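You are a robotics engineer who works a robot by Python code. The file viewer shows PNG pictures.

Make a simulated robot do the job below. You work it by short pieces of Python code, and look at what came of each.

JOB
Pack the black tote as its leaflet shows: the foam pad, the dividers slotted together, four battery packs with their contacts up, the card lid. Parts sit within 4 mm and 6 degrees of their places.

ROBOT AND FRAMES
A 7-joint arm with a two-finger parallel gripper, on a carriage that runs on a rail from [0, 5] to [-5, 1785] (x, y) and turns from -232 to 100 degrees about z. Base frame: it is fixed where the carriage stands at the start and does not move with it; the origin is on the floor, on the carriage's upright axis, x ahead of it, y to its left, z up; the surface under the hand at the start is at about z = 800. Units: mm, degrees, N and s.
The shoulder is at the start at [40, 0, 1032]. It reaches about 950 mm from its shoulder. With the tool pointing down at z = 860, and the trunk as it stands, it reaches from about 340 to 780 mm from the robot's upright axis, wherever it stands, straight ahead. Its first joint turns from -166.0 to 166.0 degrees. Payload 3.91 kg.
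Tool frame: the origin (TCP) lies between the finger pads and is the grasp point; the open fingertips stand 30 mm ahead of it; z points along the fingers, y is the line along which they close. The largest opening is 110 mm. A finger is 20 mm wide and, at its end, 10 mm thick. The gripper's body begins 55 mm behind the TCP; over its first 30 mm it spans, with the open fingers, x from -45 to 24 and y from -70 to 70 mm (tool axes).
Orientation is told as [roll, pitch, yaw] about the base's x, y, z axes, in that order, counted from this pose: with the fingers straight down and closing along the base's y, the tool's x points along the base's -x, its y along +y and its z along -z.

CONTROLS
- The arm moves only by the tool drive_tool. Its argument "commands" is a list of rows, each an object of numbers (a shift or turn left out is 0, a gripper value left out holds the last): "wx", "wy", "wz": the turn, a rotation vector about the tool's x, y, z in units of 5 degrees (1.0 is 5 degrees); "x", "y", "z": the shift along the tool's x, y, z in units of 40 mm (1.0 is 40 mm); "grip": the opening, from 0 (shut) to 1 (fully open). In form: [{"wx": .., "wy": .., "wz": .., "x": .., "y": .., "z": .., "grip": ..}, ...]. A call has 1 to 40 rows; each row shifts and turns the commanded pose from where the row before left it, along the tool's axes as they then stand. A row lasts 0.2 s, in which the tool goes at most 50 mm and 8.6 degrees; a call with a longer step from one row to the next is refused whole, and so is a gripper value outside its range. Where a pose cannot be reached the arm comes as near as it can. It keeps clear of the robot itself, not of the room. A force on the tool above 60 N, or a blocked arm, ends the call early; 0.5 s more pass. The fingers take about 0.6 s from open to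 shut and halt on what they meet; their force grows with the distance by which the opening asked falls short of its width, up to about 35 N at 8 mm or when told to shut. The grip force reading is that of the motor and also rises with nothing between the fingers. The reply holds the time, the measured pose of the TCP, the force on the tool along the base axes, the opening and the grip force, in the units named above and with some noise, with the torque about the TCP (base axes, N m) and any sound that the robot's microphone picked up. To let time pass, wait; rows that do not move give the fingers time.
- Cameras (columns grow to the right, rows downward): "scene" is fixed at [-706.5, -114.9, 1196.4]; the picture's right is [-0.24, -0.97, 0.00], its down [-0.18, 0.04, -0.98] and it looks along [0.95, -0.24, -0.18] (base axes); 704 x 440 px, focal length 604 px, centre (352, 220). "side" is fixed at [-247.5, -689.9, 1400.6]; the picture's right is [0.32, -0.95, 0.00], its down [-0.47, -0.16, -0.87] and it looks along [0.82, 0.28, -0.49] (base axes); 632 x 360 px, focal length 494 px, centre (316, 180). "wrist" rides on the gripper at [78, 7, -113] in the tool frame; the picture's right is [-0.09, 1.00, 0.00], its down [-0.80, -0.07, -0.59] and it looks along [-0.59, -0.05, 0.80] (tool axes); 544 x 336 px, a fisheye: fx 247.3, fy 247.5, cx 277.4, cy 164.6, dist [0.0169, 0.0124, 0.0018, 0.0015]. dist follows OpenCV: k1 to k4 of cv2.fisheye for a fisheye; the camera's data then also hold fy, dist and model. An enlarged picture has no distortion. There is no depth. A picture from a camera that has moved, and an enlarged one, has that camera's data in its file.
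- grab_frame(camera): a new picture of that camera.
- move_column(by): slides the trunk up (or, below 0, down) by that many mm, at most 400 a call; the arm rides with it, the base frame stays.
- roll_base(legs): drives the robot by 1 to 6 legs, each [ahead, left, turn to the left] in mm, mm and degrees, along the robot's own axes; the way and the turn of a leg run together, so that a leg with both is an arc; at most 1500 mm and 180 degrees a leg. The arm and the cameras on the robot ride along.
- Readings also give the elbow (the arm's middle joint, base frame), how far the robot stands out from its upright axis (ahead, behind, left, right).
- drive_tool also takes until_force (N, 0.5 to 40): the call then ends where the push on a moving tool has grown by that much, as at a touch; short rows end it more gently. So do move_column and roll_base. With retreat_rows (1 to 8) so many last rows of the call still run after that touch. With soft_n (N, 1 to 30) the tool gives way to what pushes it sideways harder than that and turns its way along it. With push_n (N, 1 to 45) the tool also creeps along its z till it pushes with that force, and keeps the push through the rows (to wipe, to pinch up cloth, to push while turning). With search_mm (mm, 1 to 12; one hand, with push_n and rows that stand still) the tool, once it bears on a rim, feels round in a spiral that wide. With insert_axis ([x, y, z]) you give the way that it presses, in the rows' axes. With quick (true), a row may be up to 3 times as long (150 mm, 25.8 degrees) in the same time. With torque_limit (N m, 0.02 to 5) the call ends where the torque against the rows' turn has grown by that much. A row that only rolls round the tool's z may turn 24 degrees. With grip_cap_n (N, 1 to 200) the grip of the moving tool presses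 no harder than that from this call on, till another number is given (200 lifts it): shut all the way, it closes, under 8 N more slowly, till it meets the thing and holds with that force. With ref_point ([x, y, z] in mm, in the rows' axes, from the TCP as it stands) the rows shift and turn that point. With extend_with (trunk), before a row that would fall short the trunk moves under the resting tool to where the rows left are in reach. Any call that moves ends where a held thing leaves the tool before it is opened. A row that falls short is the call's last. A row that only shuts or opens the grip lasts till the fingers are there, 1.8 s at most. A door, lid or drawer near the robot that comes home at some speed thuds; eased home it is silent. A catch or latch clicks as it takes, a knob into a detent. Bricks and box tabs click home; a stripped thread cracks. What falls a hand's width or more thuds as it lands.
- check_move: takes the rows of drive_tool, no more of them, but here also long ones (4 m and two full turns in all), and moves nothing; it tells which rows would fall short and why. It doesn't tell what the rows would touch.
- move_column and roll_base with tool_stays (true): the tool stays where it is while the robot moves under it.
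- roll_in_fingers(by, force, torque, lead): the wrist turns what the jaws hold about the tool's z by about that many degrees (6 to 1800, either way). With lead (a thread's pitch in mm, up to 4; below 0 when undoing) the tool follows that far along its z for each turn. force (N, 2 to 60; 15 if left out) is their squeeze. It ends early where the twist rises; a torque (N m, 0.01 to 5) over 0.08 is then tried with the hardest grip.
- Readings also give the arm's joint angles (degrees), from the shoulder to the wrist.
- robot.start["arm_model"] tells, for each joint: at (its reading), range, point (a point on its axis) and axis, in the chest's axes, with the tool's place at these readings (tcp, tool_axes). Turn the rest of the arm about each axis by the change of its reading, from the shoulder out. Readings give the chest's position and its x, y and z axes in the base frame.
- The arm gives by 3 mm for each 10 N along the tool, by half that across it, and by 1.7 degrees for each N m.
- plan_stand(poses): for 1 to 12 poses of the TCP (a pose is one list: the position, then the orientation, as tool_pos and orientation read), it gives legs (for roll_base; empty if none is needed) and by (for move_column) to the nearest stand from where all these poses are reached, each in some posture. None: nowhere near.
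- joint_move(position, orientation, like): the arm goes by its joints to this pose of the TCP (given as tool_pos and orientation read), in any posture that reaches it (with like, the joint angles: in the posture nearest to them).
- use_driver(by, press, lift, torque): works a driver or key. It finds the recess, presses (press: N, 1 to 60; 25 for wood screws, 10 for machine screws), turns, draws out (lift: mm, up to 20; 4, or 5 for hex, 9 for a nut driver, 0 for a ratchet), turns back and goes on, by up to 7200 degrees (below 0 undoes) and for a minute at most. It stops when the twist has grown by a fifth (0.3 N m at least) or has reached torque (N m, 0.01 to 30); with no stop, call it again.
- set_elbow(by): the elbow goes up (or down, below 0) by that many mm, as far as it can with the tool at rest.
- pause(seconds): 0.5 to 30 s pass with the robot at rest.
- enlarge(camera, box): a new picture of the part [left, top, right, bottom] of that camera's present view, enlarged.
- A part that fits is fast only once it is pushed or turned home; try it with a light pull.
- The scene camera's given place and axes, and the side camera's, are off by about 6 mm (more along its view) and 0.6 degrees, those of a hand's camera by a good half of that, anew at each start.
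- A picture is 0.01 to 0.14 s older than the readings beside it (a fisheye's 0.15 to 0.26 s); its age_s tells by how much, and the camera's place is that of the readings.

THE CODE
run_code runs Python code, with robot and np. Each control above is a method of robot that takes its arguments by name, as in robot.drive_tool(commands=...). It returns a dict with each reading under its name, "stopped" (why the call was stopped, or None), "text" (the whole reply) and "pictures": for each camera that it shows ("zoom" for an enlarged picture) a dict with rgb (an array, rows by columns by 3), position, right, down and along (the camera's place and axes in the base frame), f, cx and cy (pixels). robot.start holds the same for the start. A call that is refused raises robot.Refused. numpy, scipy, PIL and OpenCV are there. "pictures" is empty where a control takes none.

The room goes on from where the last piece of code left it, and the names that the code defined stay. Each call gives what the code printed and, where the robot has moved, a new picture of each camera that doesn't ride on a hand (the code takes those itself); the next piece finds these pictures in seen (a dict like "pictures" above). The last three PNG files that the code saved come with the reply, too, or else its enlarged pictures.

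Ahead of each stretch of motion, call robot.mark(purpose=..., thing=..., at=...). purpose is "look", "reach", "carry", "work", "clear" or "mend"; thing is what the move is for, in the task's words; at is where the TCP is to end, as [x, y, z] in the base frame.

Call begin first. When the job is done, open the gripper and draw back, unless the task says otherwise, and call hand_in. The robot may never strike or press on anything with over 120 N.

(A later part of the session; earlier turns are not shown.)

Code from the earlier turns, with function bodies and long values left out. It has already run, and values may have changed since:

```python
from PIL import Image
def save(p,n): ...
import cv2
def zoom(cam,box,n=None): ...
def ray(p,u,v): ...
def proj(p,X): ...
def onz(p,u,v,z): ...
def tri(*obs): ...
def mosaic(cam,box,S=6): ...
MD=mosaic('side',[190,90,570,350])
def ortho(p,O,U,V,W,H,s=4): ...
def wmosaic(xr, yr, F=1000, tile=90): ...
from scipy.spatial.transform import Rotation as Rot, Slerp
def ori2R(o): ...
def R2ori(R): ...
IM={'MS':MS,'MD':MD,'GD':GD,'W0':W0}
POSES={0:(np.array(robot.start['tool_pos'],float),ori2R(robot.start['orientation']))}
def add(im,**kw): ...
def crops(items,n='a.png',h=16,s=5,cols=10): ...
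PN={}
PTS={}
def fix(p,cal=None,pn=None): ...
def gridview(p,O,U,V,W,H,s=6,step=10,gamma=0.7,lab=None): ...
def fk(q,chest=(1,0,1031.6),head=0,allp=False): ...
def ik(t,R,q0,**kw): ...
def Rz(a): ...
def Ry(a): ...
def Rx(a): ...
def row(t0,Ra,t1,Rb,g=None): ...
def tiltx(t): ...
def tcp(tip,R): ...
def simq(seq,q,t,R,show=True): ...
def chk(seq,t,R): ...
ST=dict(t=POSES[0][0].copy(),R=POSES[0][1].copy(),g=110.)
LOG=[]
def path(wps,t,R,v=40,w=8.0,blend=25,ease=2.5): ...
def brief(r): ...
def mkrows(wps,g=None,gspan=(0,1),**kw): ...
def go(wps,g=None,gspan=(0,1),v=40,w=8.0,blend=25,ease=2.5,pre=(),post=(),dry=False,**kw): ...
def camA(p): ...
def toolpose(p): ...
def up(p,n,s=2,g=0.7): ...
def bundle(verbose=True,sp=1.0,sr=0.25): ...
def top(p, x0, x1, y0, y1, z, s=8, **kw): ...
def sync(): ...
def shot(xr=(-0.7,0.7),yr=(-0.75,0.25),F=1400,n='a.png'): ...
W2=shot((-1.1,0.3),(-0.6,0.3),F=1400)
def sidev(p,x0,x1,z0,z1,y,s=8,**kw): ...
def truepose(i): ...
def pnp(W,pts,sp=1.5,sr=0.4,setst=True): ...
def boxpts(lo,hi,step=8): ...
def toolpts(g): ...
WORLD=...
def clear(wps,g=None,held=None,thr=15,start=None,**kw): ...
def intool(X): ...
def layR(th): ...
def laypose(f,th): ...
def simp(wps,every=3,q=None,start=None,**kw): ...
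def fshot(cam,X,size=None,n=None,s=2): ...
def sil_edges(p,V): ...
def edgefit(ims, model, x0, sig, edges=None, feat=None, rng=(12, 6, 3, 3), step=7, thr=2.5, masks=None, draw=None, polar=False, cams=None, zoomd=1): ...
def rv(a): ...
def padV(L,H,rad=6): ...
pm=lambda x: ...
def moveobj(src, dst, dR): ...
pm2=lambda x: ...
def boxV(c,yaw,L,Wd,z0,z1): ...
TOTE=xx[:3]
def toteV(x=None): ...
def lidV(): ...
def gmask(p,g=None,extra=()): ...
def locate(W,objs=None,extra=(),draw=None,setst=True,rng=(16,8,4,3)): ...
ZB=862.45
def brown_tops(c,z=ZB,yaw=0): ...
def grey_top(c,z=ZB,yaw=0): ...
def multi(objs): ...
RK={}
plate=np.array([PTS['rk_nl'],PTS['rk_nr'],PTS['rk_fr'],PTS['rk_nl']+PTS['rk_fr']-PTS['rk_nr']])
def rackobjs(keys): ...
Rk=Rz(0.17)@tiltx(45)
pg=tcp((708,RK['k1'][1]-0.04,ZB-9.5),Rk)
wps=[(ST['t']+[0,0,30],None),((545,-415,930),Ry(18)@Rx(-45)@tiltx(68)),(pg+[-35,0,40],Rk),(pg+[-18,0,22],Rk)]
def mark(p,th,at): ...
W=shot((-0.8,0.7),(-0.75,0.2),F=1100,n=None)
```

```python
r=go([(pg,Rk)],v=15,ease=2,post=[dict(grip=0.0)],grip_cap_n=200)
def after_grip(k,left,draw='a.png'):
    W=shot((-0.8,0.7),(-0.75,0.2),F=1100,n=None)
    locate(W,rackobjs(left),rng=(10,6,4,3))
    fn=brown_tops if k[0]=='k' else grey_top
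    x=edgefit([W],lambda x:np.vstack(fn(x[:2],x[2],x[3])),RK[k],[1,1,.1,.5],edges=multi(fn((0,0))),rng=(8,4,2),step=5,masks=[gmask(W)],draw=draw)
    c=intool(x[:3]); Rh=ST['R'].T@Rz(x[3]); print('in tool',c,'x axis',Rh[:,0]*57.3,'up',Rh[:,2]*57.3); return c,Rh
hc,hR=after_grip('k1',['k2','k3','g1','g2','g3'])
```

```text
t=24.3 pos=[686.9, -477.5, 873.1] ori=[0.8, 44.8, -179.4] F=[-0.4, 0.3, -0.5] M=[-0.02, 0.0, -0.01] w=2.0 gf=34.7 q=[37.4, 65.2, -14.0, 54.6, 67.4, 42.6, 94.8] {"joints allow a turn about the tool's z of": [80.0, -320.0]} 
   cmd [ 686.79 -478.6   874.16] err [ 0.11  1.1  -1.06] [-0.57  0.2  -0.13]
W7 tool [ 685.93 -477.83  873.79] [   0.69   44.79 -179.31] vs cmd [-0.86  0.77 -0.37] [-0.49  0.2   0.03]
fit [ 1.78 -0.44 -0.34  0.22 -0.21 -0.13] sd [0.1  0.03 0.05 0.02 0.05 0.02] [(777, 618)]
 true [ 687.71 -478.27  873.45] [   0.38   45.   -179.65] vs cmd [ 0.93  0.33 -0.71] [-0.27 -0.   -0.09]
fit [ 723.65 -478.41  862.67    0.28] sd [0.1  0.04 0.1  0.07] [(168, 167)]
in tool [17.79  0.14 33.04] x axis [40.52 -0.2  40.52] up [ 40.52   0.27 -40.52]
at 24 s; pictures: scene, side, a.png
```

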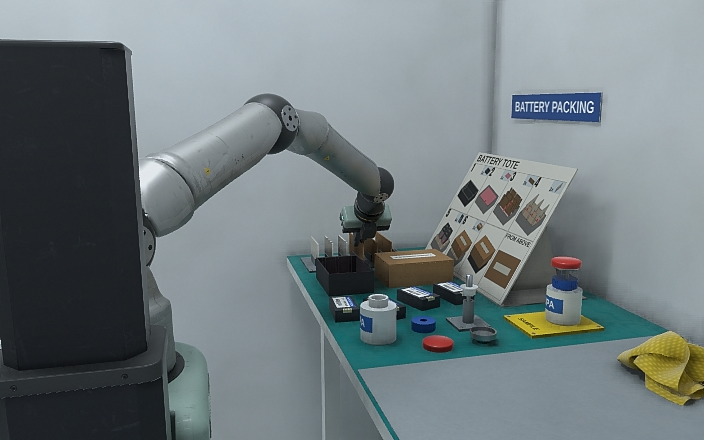

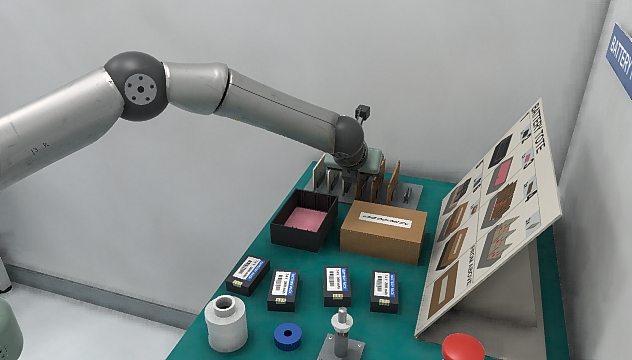

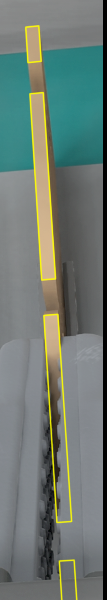

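```python
def place(c,yaw=0):
    R=Rz(yaw)@hR.T; return np.array(c,float)-R@hc,R
def totept(a,b,z): return np.array([*TOTE[:2],0])+Rz(TOTE[2])@[a,b,z]
GS=30.07; BH=58.6; ZP=806.2
HB=boxpts((-67,-1.5,-BH),(67,1.5,0),3)@hR.T+hc
hov=place(totept(0,GS,852+BH),TOTE[2]); fin=place(totept(0,GS,ZP+BH),TOTE[2]); t0=ST['t']
wps=[(t0+[0,0,30],None),(t0+[-25,0,72],None),(hov[0]+[15,-8,22],hov[1]),hov]
clear(wps,g=3,held=HB,blend=15)
mark('carry','brown divider',fin[0])
r=go(wps,v=32,blend=15)
def plateV(L,H,ct=(1.9,3),cb=(1.5,1.5)):
    P=[(-L/2+ct[0],0),(L/2-ct[0],0),(L/2,-ct[1]),(L/2,-H+cb[1]),(L/2-cb[0],-H),(-L/2+cb[0],-H),(-L/2,-H+cb[1]),(-L/2,-ct[1])]
    return np.array([(x,y,z) for y in(-1.5,1.5) for x,z in P])
W=shot((-0.5,0.9),(-0.65,0.25),F=1200,n='a.png')
locate(W,extra=[plateV(134,BH)@hR.T+hc])
D=fshot('side',totept(0,15,870),4,'b.png',1.5); S=fshot('scene',totept(0,15,870),6,'c.png',1.5)
print('divider top',ST['t']+ST['R']@hc,np.degrees(Rot.from_matrix(ST['R']@hR).as_rotvec()))
```

```text
rows 9 clearance {'fingers/browns': (-13.7, 0.03), 'held/table': (8.6, 0.03), 'held/browns': (-3.0, 0.03), 'held/greys': (11.8, 0.64), 'held/tote_n': (4.9, 1.0), 'held/tote_f': (4.9, 1.0), 'held/tote_l': (14.7, 1.0)}
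t=26.9 pos=[503.4, -373.9, 921.3] ori=[0.6, 44.8, -179.3] F=[0.0, 0.8, 0.8] M=[0.0, -0.04, 0.0] w=1.9 gf=34.9 q=[44.6, 33.5, -6.0, 109.0, 85.1, 35.3, 57.9] {"joints allow a turn about the tool's z of": [110.0, -230.0]} 
   cmd [ 506.5  -373.25  921.38] err [-3.1  -0.65 -0.08] [-0.16  0.2   0.51]
W8 tool [ 504.43 -372.63  921.67] [   0.57   44.96 -179.43] vs cmd [-2.07  0.62  0.29] [-0.13  0.04  0.4 ]
fit [ 2.36 -0.68  1.48 -0.05  0.05 -0.2 ] sd [0.28 0.1  0.15 0.05 0.12 0.03] [(297, 296)]
 true [ 506.79 -373.31  923.15] [   0.64   44.91 -179.59] vs cmd [ 0.29 -0.06  1.77] [-0.18  0.09  0.19]
divider top [ 542.71 -373.56  912.32] [-0.18  0.09  0.16]
at 27 s; pictures: scene, side, a.png, b.png, c.png
```

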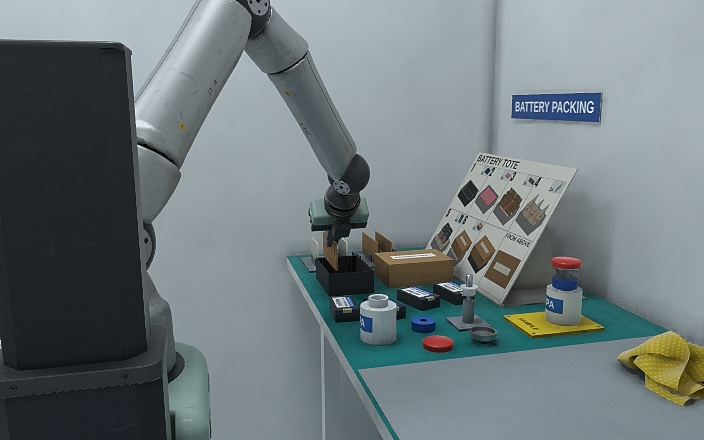

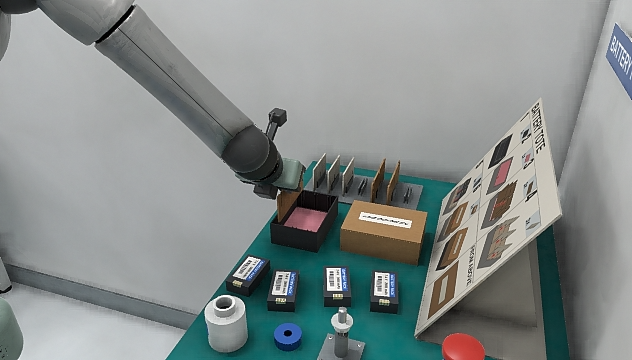

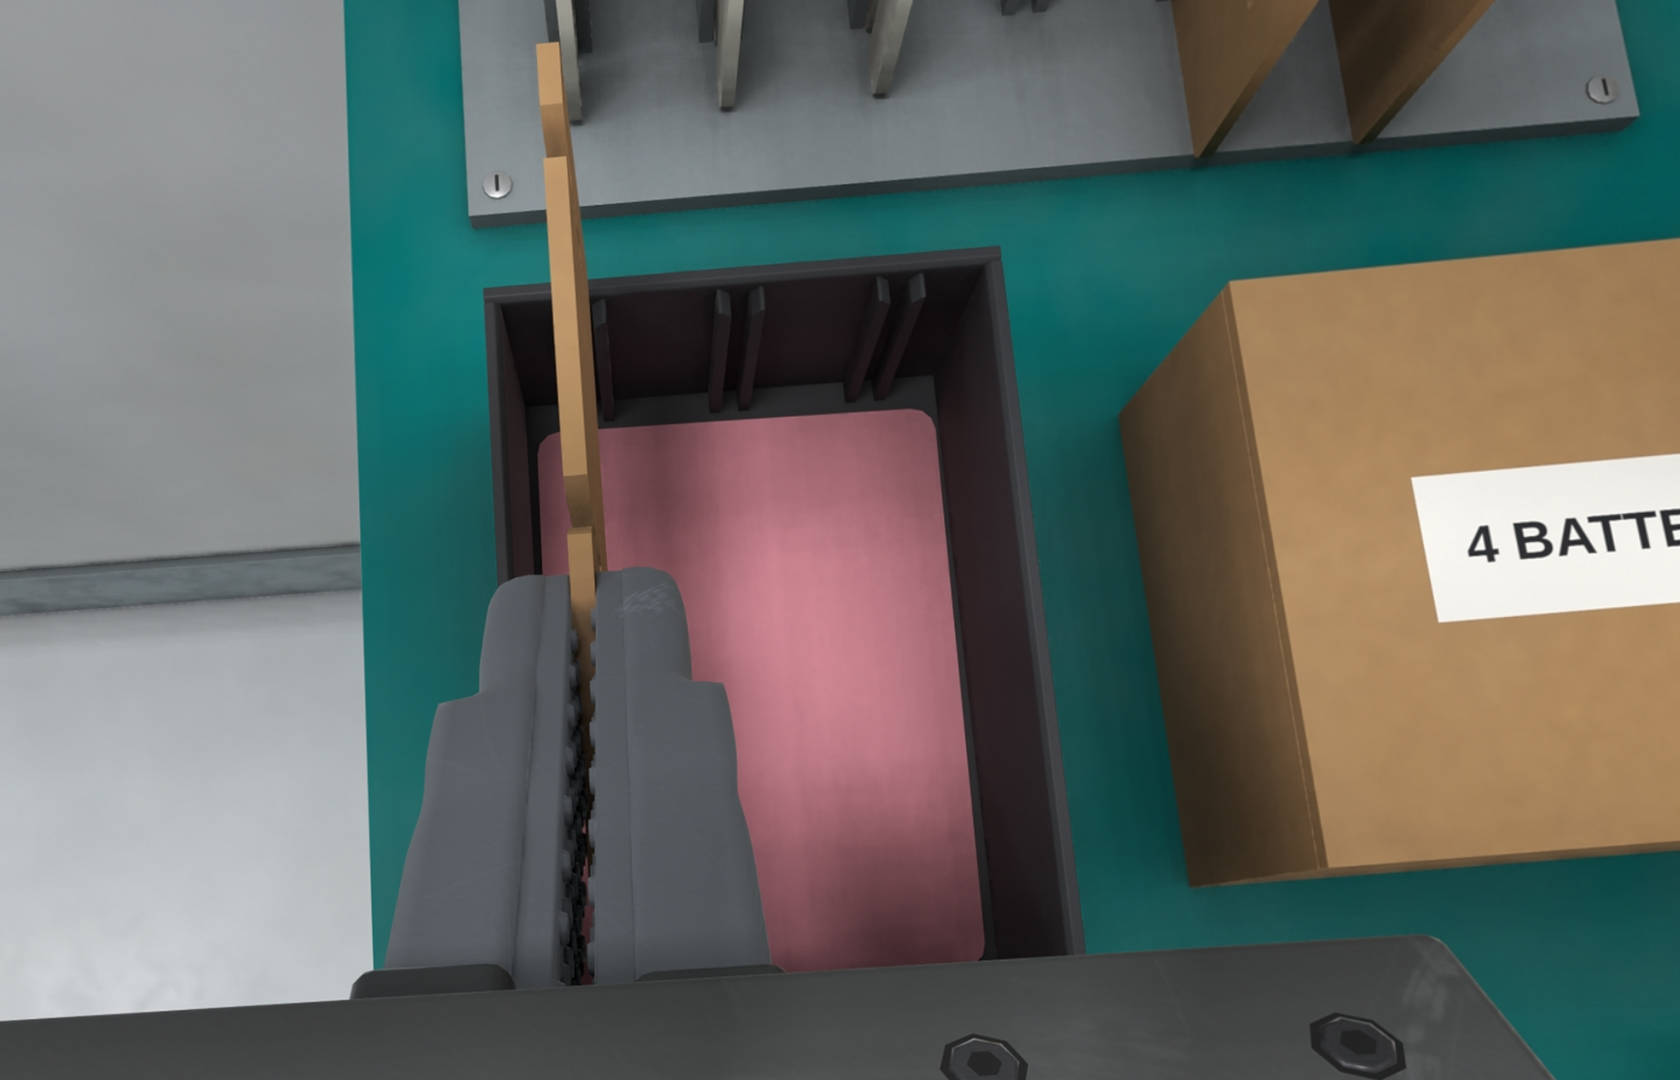

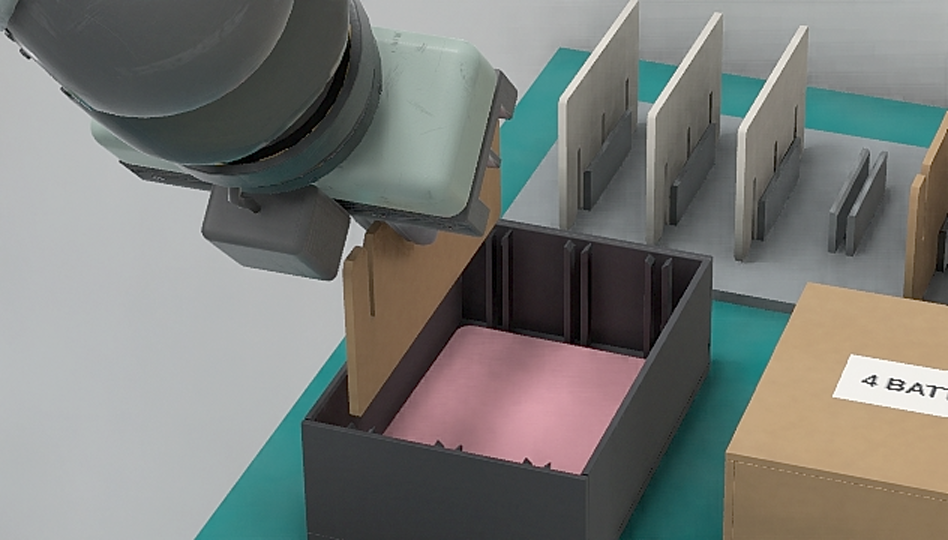

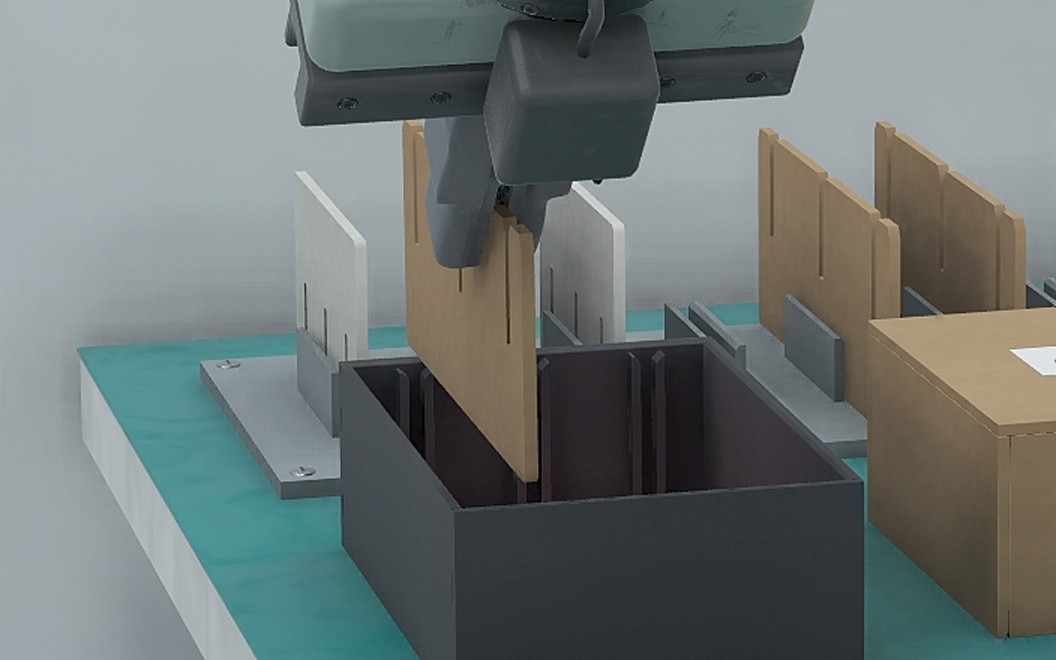

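```python
def fit_held(W,D,S,kind='k',draw='a.png',free=False):
    tops=brown_tops((0,0),0) if kind=='k' else grey_top((0,0),0)
    c0=ST['t']+ST['R']@hc; Rw=ST['R']@hR
    pv=(lambda x: plateV(x[6],x[7],cb=(1.9,4))) if kind=='k' else (lambda x: plateV(x[6],x[7],ct=(1.4,1.4),cb=(1.9,4)))
    model=lambda x: np.vstack([pv(x)]+tops)@(rv(x[3:6])@Rw).T+x[:3]
    mt=multi(tops)
    def ed(p,V,i):
        T=[(a+16,b+16) for a,b in mt(p,V[16:],0)]
        return T if p['cam']=='wrist' else sil_edges(p,V[:16])
    ims=[x for x in (W,D,S) if x is not None]
    x=edgefit(ims,model,[*c0,0,0,0,133.9 if kind=='k' else 90,BH],[1.5,1.5,1.5,.7,.7,.7]+([1,1] if free else [.05,.05]),edges=ed,rng=(6,4,2,2),step=5,masks=[gmask(p) for p in ims],draw=draw)
    Rn=rv(x[3:6])@Rw; print(' top',x[:3],'bottom',x[:3]-BH*Rn[:,2],'euler',Rot.from_matrix(Rn).as_euler('zyx',degrees=True)[::-1]); return x[:3],Rn
fit_held(None,D,S,draw=None)
c,Rn=fit_held(W,D,S,free=True)
```

```text
fit [ 539.42 -373.01  910.69   -0.12   -0.05    0.18  133.9    58.6 ] sd [0.45 0.19 0.19 0.23 0.27 0.07 0.05 0.05] [(43, 43), (77, 77)]
 top [ 539.42 -373.01  910.69] bottom [ 539.39 -373.32  852.09] euler [-0.3   0.04  0.34]
fit [ 542.55 -373.5   912.53    0.24   -0.12    0.02  134.01   60.43] sd [0.25 0.04 0.46 0.12 0.22 0.05 0.85 0.5 ] [(180, 176), (28, 27), (72, 52)]
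 top [ 542.55 -373.5   912.53] bottom [ 542.58 -373.44  853.93] euler [ 0.06 -0.03  0.19]
at 27 s; pictures: a.png
```

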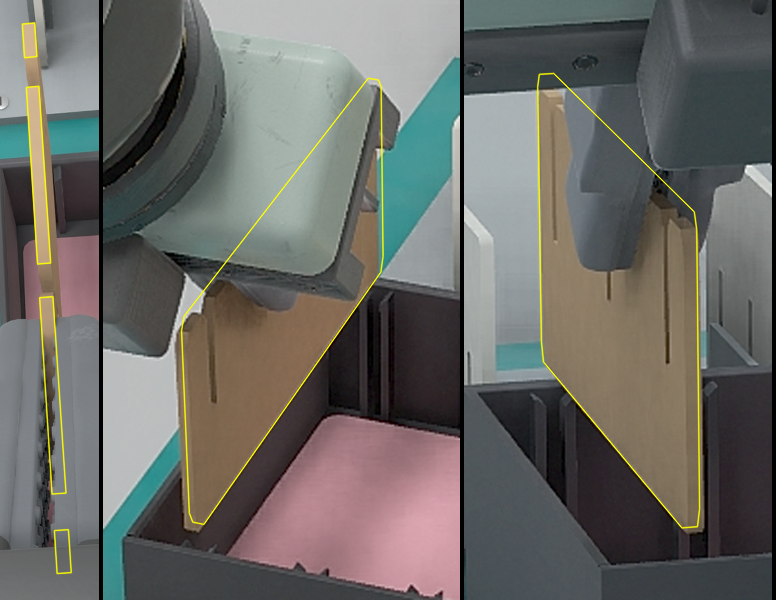

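```python
r=robot.pause(seconds=0.5); brief(r); ST['r']=r
ST['t'],ST['R']=LOG[-1]['t'],LOG[-1]['R']
W=shot((-0.5,0.9),(-0.65,0.3),F=1200,n=None)
locate(W,extra=[plateV(134,BH)@hR.T+hc])
D=fshot('side',totept(0,15,870),4); S=fshot('scene',totept(0,15,870),6)
print('divider top',ST['t']+ST['R']@hc,np.degrees(Rot.from_matrix(ST['R']@hR).as_rotvec()))
fit_held(None,D,S,draw=None)
c,Rn=fit_held(W,D,S,free=True)
edgefit([D,S],toteV,TOTE,[2,2,1],rng=(6,3))
```

```text
t=27.4 pos=[503.6, -374.2, 921.4] ori=[0.7, 44.7, -179.3] F=[-1.2, 0.6, -0.1] M=[0.04, 0.0, -0.01] w=1.9 gf=35.1 q=[44.6, 33.5, -6.1, 108.9, 85.0, 35.3, 58.1] {'mean force': [-0.12, -0.02, -0.09]} 
W9 tool [ 504.64 -372.79  921.75] [   0.61   44.92 -179.39] vs cmd [-1.86  0.47  0.37] [-0.16  0.07  0.42]
fit [ 0.5  -0.34 -0.84  0.08  0.17 -0.26] sd [0.28 0.09 0.15 0.05 0.12 0.03] [(302, 301)]
 true [ 505.14 -373.12  920.91] [   0.49   44.75 -179.73] vs cmd [-1.36  0.13 -0.47] [-0.08  0.25  0.15]
divider top [ 541.03 -373.38  909.97] [-0.08  0.25  0.12]
fit [ 539.44 -373.19  910.76   -0.28   -0.22    0.24  133.9    58.6 ] sd [0.44 0.2  0.2  0.24 0.28 0.07 0.05 0.05] [(40, 40), (75, 75)]
 top [ 539.44 -373.19  910.76] bottom [ 539.41 -373.56  852.16] euler [-0.36  0.03  0.37]
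fit [ 540.44 -373.35  910.88   -0.22    0.01    0.05  135.13   58.81] sd [0.24 0.04 0.39 0.12 0.2  0.05 0.65 0.42] [(176, 176), (41, 41), (75, 75)]
 top [ 540.44 -373.35  910.88] bottom [ 540.18 -373.65  852.29] euler [-0.3   0.26  0.18]
fit [ 542.17 -403.67    0.24] sd [0.3  0.09 0.1 ] [(67, 63), (83, 82)]
at 27 s; pictures: scene, side, a.png
```

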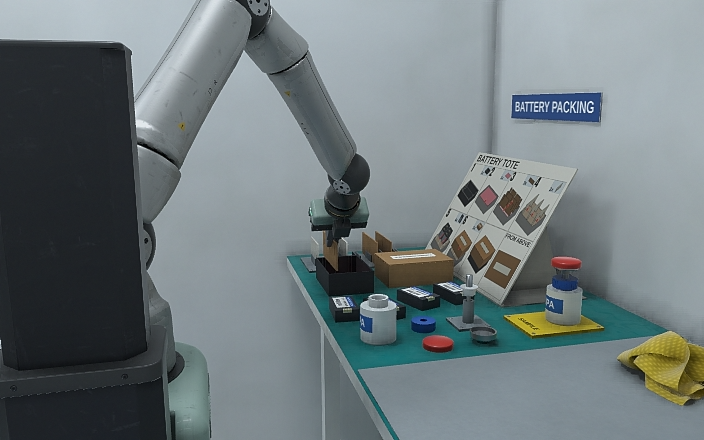

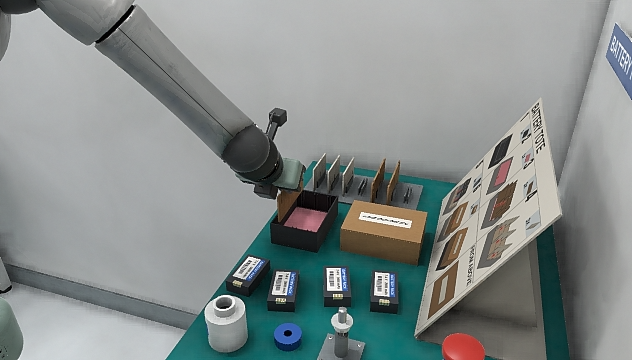

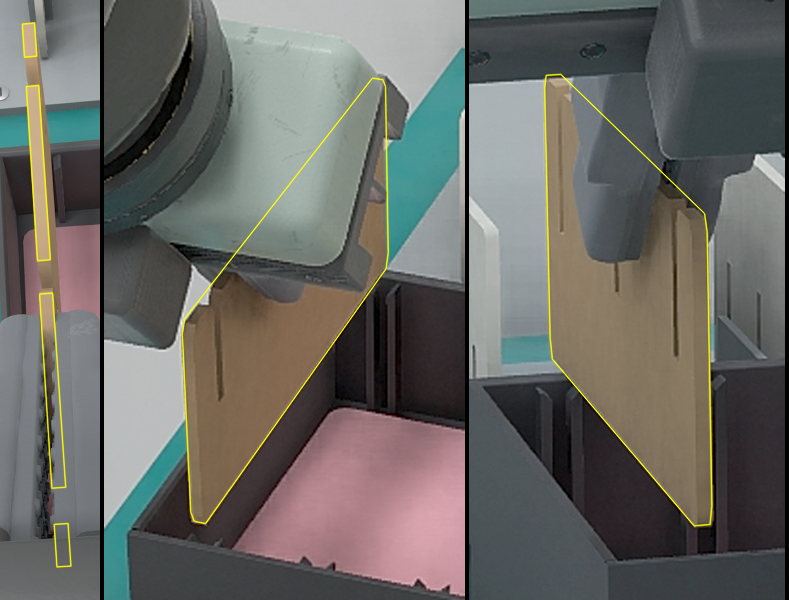

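```python
STILL=[dict(x=0.0),dict(x=0.0)]
c=c+[-0.1,0,0]; hc=intool(c); hR=ST['R'].T@rv([0.05,-0.1,0])@Rn
def lin_rows(pts):
    rows=[]; t,R=ST['t'],ST['R']
    for p,Rn in pts:
        Rn=R if Rn is None else Rn; rows.append(row(t,R,p,Rn)); t,R=np.array(p,float),Rn
    return rows,t,R
def run(pts,pre=(),post=(),**kw):
    rows,t,R=lin_rows(pts); rows=list(pre)+rows+list(post)
    w0=toolpose(robot.grab_frame(camera='wrist')['pictures']['wrist']); ta,Ra=ST['t'],ST['R']
    r=robot.drive_tool(commands=rows,**kw)
    for x in rows:
        if 'grip' in x and not r['stopped']: ST['g']=x['grip']*110
    ST['w']=robot.grab_frame(camera='wrist')['pictures']['wrist']; w1=toolpose(ST['w']); est=ta+w1[0]-w0[0]
    brief(r); print('   aim',t,'est',est,'diff',est-t)
    if r['stopped']: t=est; R=w1[1]@w0[1].T@Ra
    ST.update(t=t,R=R,r=r); LOG.append(dict(t=t,R=R,r={k:v for k,v in r.items() if k!='pictures'})); return r
zs=[851,849,846.5,844,841,837,832,827,822,817,813,810,808,806.5,805.5,804.8]
r=run([place(totept(0,GS,z+BH),TOTE[2]) for z in zs],until_force=6)
print('top',ST['t']+ST['R']@hc)
D=fshot('side',totept(0,15,845),4,'b.png',1.5); S=fshot('scene',totept(0,15,850),6,'c.png',1.5)
```

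```text
t=29.3 pos=[506.4, -374.2, 911.6] ori=[0.0, 45.3, 179.8] F=[-0.4, 0.2, 0.2] M=[-0.01, 0.02, -0.03] w=1.9 gf=35.0 q=[45.0, 34.8, -5.5, 108.8, 87.2, 35.2, 56.3] {"joints allow a turn about the tool's z of": [110.0, -230.0], 'stopped in row 7': "the force on the tool changed by as much as was asked; the commanded pose now lies on the row's line, as far along as the tool got"} STOP: stopped in row 7: the force on the tool changed by as much as was asked; the commanded pose now lies on the row's line, as far along as the tool got
   aim [ 507.21 -373.28  873.33] est [ 507.2  -374.23  910.15] diff [-0.01 -0.95 36.82]
top [ 542.47 -374.72  900.38]
at 29 s; pictures: scene, side, b.png, c.png
```

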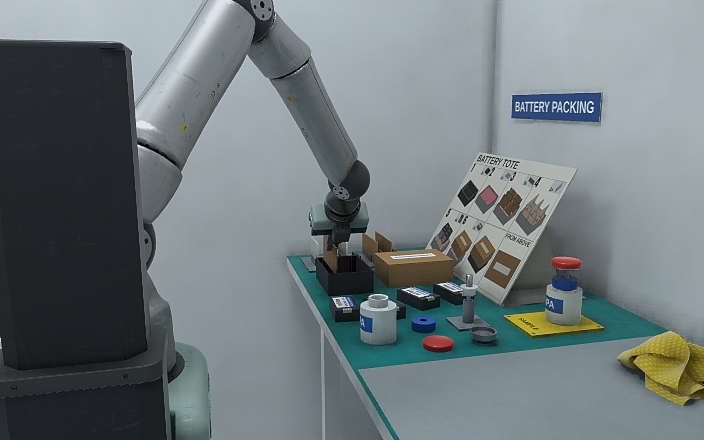

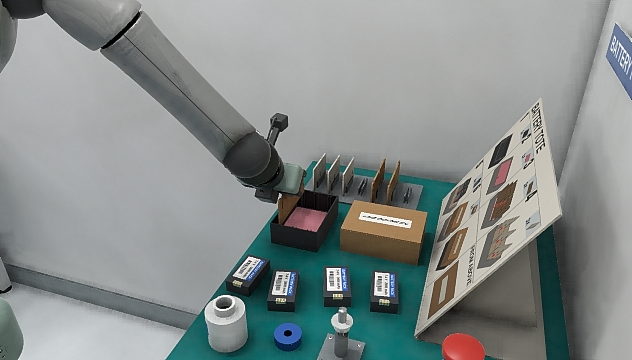

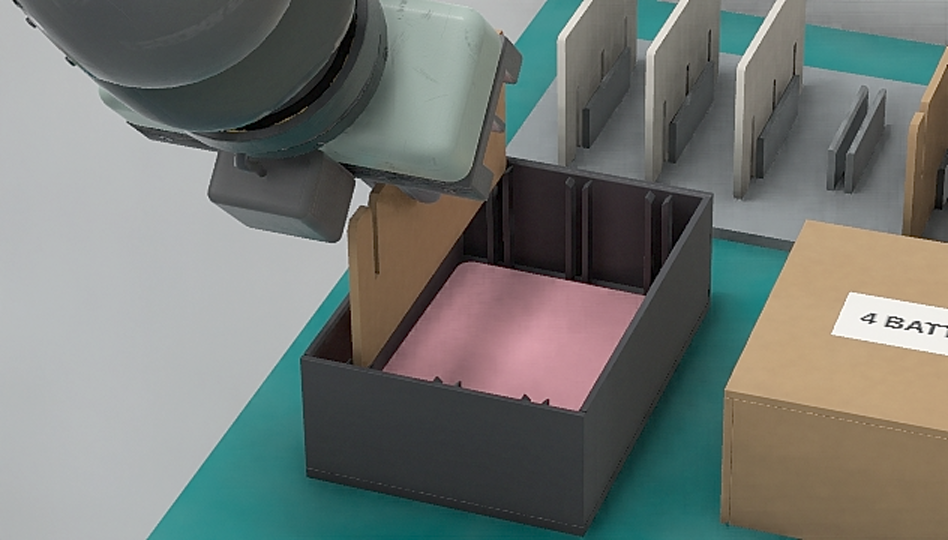

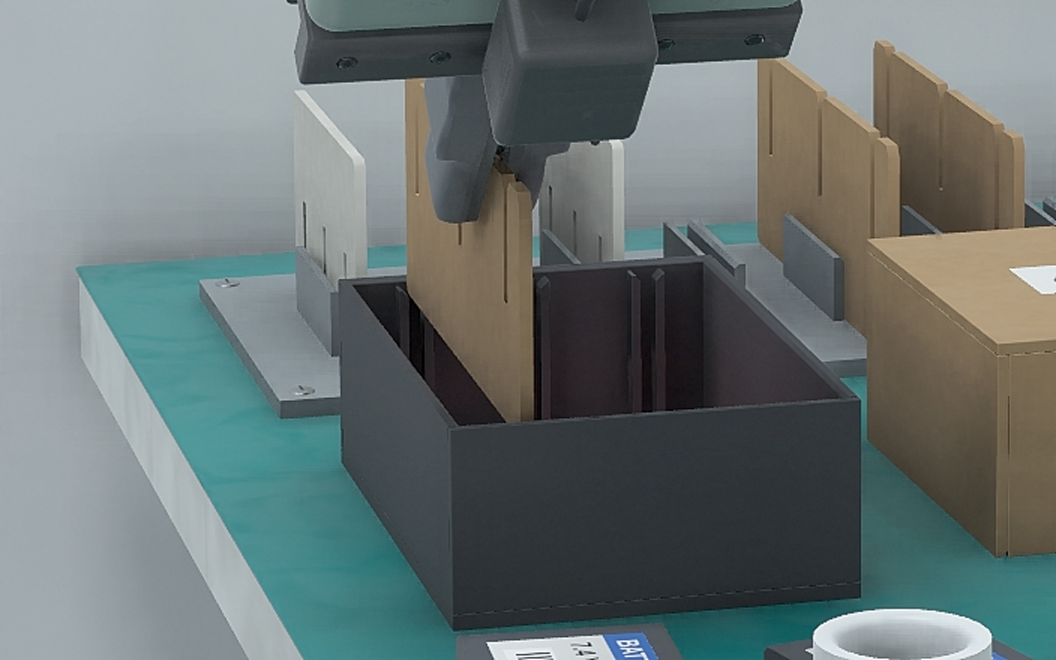

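```python
print(r['text'])
def fit_tote(W,D,S,extra=(),lid=True,draw=None):
    # joint fit: tote pose + wrist pose, anchored on lid, rack plate and the fixed cameras
    global TOTE
    i=W['pose']; t,R=POSES[i]; e0=np.concatenate([ST['t']-t,np.zeros(3)])*0.7
    objs=lambda x:[toteV(x[6:]),plate]+([lidV()] if lid else [])
    ims=[W,D,S]; F=[fix(D),fix(S)]; m=multi(objs(np.r_[e0,TOTE]))
    x=edgefit(ims,lambda x:np.vstack(objs(x)),np.r_[e0,TOTE],[1.5]*3+[.4]*3+[2,2,1],edges=lambda p,V,j:m(p,V,j) if j==0 else sil_edges(p,V[:8]),rng=(14,7,3,2),masks=[gmask(p,extra=extra) for p in ims],cams=lambda x:[fix(W,pn={i:x[:6]})]+F,thr=4,step=9,draw=draw)
    PN[i]=x[:6]; print(' tote moved',x[6:]-TOTE); TOTE=x[6:]
    t,R=truepose(i); print(' true',t,'vs cmd',t-ST['t'],np.degrees(Rot.from_matrix(R@ST['R'].T).as_rotvec())); ST['t'],ST['R']=t,R
W=shot((-0.5,0.9),(-0.65,0.3),F=1200,n=None)
Image.fromarray(cv2.resize((255*(W['rgb'][0:480,420:800]/255.)**0.55).astype(np.uint8),None,fx=2,fy=2,interpolation=cv2.INTER_CUBIC)).save('b.png')
fit_tote(W,D,S,extra=[plateV(134,BH)@hR.T+hc])
c,Rn=fit_held(W,D,S)
```

```text
time_s: 29.3
tool_pos: [506.4, -374.2, 911.6]
orientation: [0.0, 45.3, 179.8]
wrist_force: [-0.4, 0.2, 0.2]
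moment: [-0.01, 0.02, -0.03]
gripper_width: 1.9
grasp_force: 35.0
joint angles: [45.0, 34.8, -5.5, 108.8, 87.2, 35.2, 56.3]
elbow: [213.6, -179.7, 1322.9]
joints allow a turn about the tool's z of: [110.0, -230.0]
trunk travel left (down, up): [-477.0, 113.0]
robot x, y, heading: [-1.9, 0.7, -0.1]
stands out: [535.0, 209.0, 1995.0, 433.0]
chest position: [1.1, -0.1, 1031.3]
chest axes: [[1.0, 0.0, -0.0001], [0.0, 1.0, 0.0], [0.0001, 0.0, 1.0]]
stopped in row 7: the force on the tool changed by as much as was asked; the commanded pose now lies on the row's line, as far along as the tool got
W10 tool [ 506.7  -373.9   910.99] [ -0.07  45.35 179.57] vs cmd [-0.5   0.34  0.84] [-0.08 -0.17  0.26]
fit [   0.1     0.48    1.63    0.04   -0.11   -0.2   543.12 -403.6    -0.27] sd [0.11 0.1  0.11 0.03 0.04 0.02 0.08 0.06 0.05] [(499, 496), (74, 73), (99, 98)]
 tote moved [ 0.7   0.06 -0.24]
 true [ 506.8  -373.42  912.61] vs cmd [-0.4   0.81  2.47] [-0.04 -0.28  0.06]
fit [ 543.1  -373.83  901.65   -0.08   -0.24   -0.01  133.9    58.61] sd [0.14 0.04 0.2  0.13 0.17 0.06 0.05 0.05] [(180, 177), (39, 39), (75, 53)]
 top [ 543.1  -373.83  901.65] bottom [ 543.9  -373.71  843.06] euler [ 0.11 -0.78 -0.33]
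at 29 s; pictures: b.png, a.png
```

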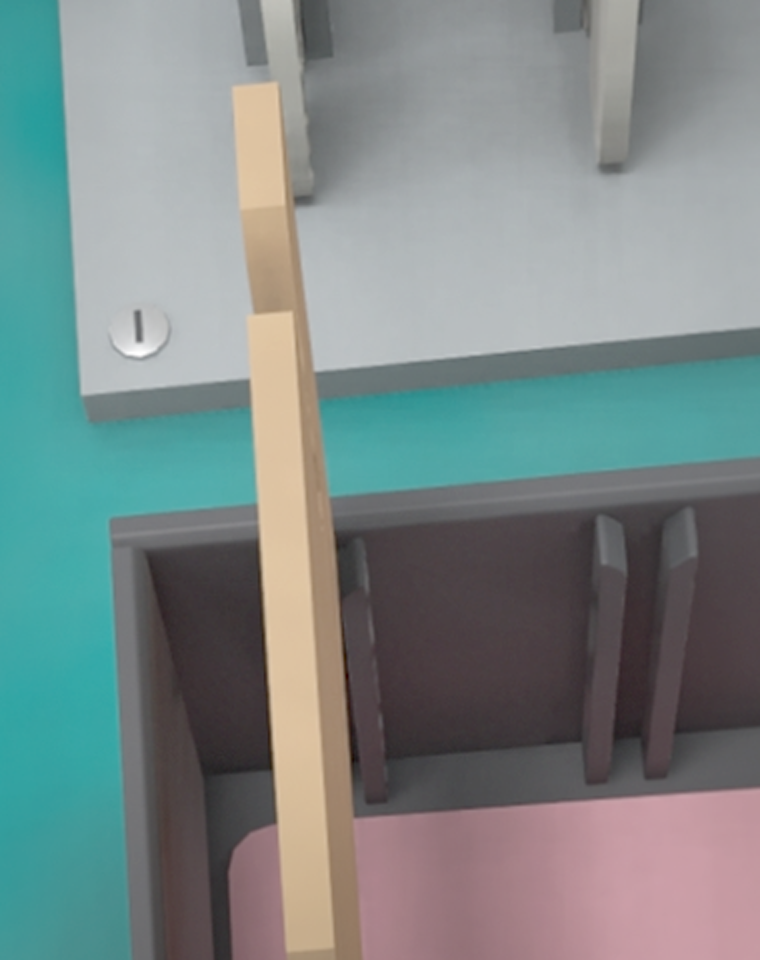

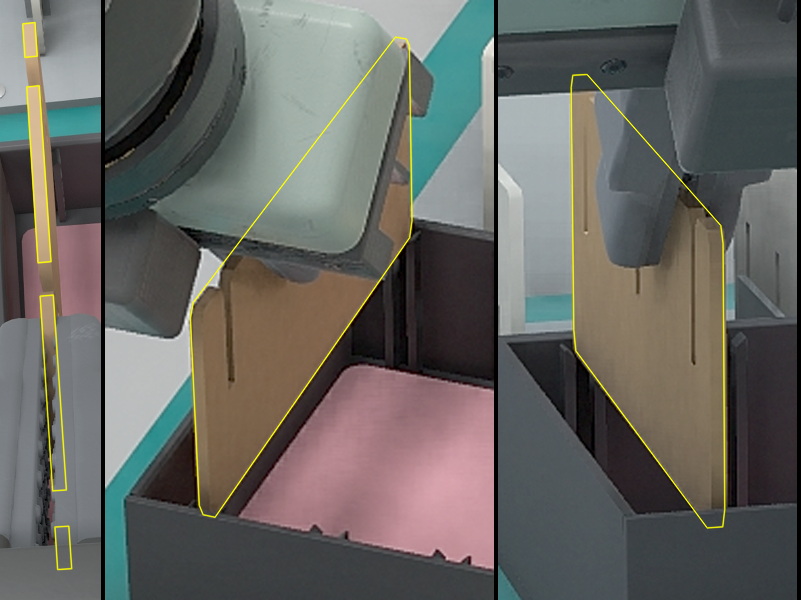

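```python
cf,Rf=fit_held(None,D,S,draw='a.png')
edgefit([D,S],toteV,TOTE,[2,2,1],rng=(6,3))
# in-hand change between wrist pictures
for i in (7,9,10):
    Wi=IM['W%d'%i]; t,R=POSES[i]; q=fix(Wi,pn={}); tops=brown_tops((0,0),0)
    x=edgefit([Wi],lambda x:((np.vstack(tops)@rv(x[3:]).T+x[:3])@hR.T+hc)@R.T+t,np.zeros(6),[1,1,1,.01,1,1],edges=multi(tops),rng=(6,3,2),step=4,masks=[gmask(Wi)],cams=lambda x:[q])
```

```text
fit [ 542.02 -373.79  901.45   -0.09   -0.06    0.23  133.9    58.6 ] sd [0.45 0.2  0.2  0.24 0.29 0.07 0.05 0.05] [(39, 38), (75, 75)]
 top [ 542.02 -373.79  901.45] bottom [ 542.63 -373.68  842.86] euler [ 0.11 -0.6  -0.1 ]
fit [ 542.61 -403.65   -0.1 ] sd [0.18 0.08 0.09] [(99, 94), (126, 123)]
fit [ 0.04 -0.09  0.32  0.    0.43 -0.03] sd [0.35 0.05 0.78 0.01 0.4  0.06] [(208, 203)]
fit [ 0.05  0.01  0.35  0.    0.39 -0.04] sd [0.34 0.05 0.77 0.01 0.4  0.05] [(223, 220)]
fit [ 0.07  0.    0.37  0.    0.33 -0.06] sd [0.34 0.05 0.77 0.01 0.4  0.05] [(224, 220)]
at 29 s; pictures: a.png
```

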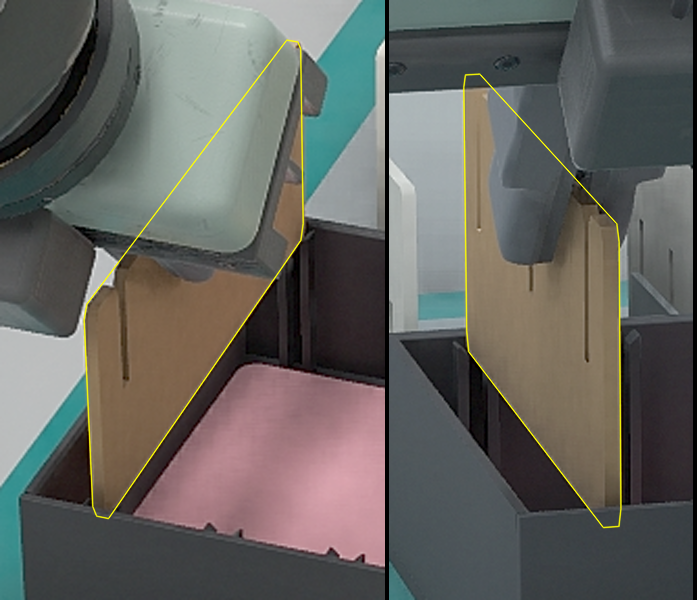

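```python
cm=np.array([542.8,-373.8,901.5]); Rm=Rot.from_euler('zyx',[-0.25,-0.6,0.11],degrees=True).as_matrix()
hc=intool(cm); hR=ST['R'].T@Rm
zs=[841.5,839,836,832,827,822,817,813,810,808,806.5,805.5,804.8]
r=run([place(totept(0,GS,z+BH),TOTE[2]) for z in zs],until_force=10,post=STILL)
print('top',ST['t']+ST['R']@hc)
D=fshot('side',totept(0,15,845),4,'b.png',1.5); S=fshot('scene',totept(0,15,850),6,'c.png',1.5)
```

```text
t=32.5 pos=[506.3, -373.0, 875.7] ori=[0.2, 44.5, 179.9] F=[0.7, -0.9, -0.3] M=[0.01, -0.01, 0.03] w=1.9 gf=35.3 q=[45.5, 38.9, -4.5, 108.6, 91.9, 34.2, 50.2] {'mean force': [0.01, -0.01, 0.39], "joints allow a turn about the tool's z of": [120.0, -220.0]} 
   aim [ 507.38 -373.11  874.89] est [ 506.94 -373.91  877.02] diff [-0.44 -0.8   2.13]
top [ 543.26 -373.53  863.4 ]
at 33 s; pictures: scene, side, b.png, c.png
```

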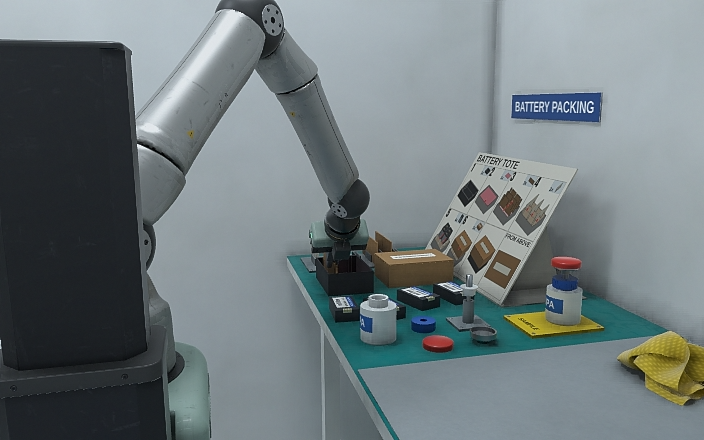

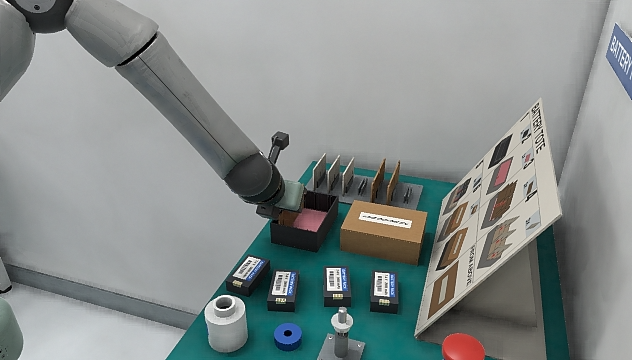

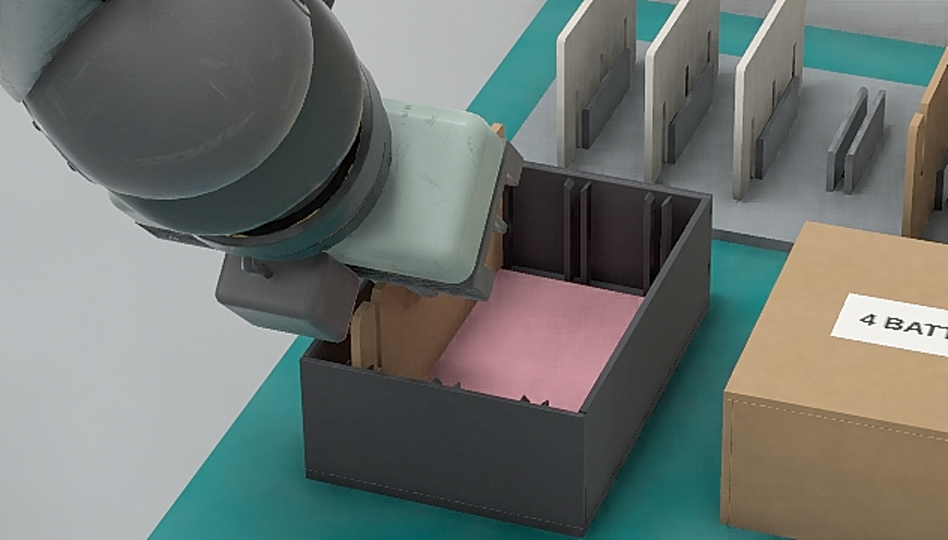

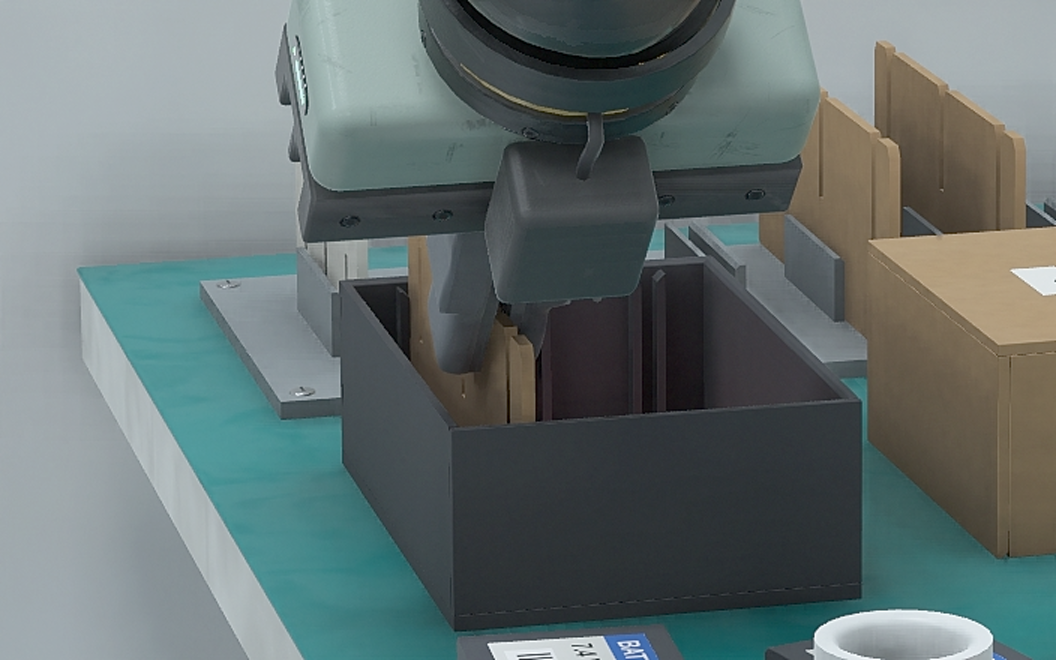

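```python
r=run([(ST['t']+[0,0,-1.5],None)],post=STILL)
W=shot((-0.5,0.9),(-0.65,0.3),F=1200,n=None)
tc,Rc=ST['t'],ST['R']
D=fshot('side',totept(0,15,845),4); S=fshot('scene',totept(0,15,850),6)
fit_tote(W,D,S,extra=[plateV(134,BH)@hR.T+hc]); print('top',ST['t']+ST['R']@hc)
ST['t']=ST['t']-[0,0,0.5]
if r['mean force'][2]>1.5:
    WORLD['d1']=((475,-375,800),(610,-372,865))
    pg=tcp((708,RK['k2'][1]-0.04,ZB-9.5),Rk)
    mark('clear','brown divider',ST['t']+[0,0,30])
    r=run([],pre=[dict(grip=13/110)])
    mark('reach','brown divider',pg)
    wps=[(ST['t']+[0,0,36],None),(pg+[-35,0,38],Rk),(pg+[-18,0,22],Rk)]
    clear(wps,g=18)
    r=go(wps,g=18,gspan=(0.3,1),v=36,blend=15,post=STILL)
    W=shot((-1.0,0.6),(-0.75,0.2),F=1100,n=None)
    locate(W,rackobjs(['k2','k3','g1','g2','g3']),draw='a.png',rng=(10,6,4,3))
```

```text
t=33.2 pos=[506.2, -373.0, 875.4] ori=[0.2, 44.6, 180.0] F=[-0.1, 0.6, 4.4] M=[0.03, -0.14, 0.02] w=1.9 gf=35.0 q=[45.6, 39.0, -4.5, 108.6, 92.3, 34.3, 49.8] {'mean force': [-0.35, -0.13, 3.93], "joints allow a turn about the tool's z of": [120.0, -220.0]} 
   aim [ 507.38 -373.11  873.39] est [ 507.65 -370.99  874.49] diff [0.27 2.12 1.1 ]
W11 tool [ 507.11 -372.27  874.99] [  0.08  44.68 179.87] vs cmd [-0.27  0.84  1.6 ] [-0.04  0.17  0.41]
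fit [   0.52   -1.11   -0.46   -0.03   -0.02   -0.24  543.06 -403.48   -0.33] sd [0.15 0.09 0.11 0.05 0.05 0.04 0.08 0.06 0.04] [(459, 459), (66, 64), (89, 71)]
 tote moved [-0.06  0.11 -0.06]
 true [ 507.63 -373.38  874.53] vs cmd [ 0.25 -0.27  1.14] [-0.06  0.15  0.17]
top [ 543.48 -373.7   862.94]
t=34.2 pos=[506.3, -372.9, 876.0] ori=[0.2, 44.5, 179.7] F=[0.9, 0.7, 0.2] M=[0.03, -0.02, -0.02] w=12.9 gf=0.1 q=[45.6, 38.9, -4.5, 108.6, 92.0, 34.2, 50.2] {'mean force': [0.13, -0.07, 0.78], "joints allow a turn about the tool's z of": [120.0, -220.0]} 
   aim [ 507.63 -373.38  874.03] est [ 508.12 -374.97  874.38] diff [ 0.49 -1.59  0.35]
rows 9 clearance {'fingers/browns': (4.9, 1.0), 'fingers/tote_l': (2.1, 0.03), 'fingers/d1': (5.8, 0.14)}
t=36.5 pos=[670.0, -513.0, 896.7] ori=[0.0, 44.8, -179.9] F=[0.1, 0.3, 1.0] M=[0.02, 0.01, -0.02] w=17.7 gf=0.2 q=[40.6, 66.4, -15.2, 48.5, 64.5, 47.8, 98.6] {'mean force': [0.47, 0.15, 0.1], "joints allow a turn about the tool's z of": [70.0, -310.0]} 
   cmd [ 668.79 -513.63  896.16] err [1.21 0.63 0.54] [-0.    0.2  -0.07]
W12 tool [ 668.98 -512.41  895.  ] [   0.09   44.72 -179.94] vs cmd [ 0.19  1.22 -1.16] [-0.07  0.28 -0.18]
fit [ 0.08 -0.78  0.2   0.24 -0.12  0.05] sd [0.12 0.04 0.08 0.03 0.06 0.02] [(716, 607)]
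 true [ 669.05 -513.18  895.21] [ -0.24  44.84 179.87] vs cmd [ 0.27  0.44 -0.95] [ 0.17  0.16 -0.13]
at 37 s; pictures: scene, side, a.png
```

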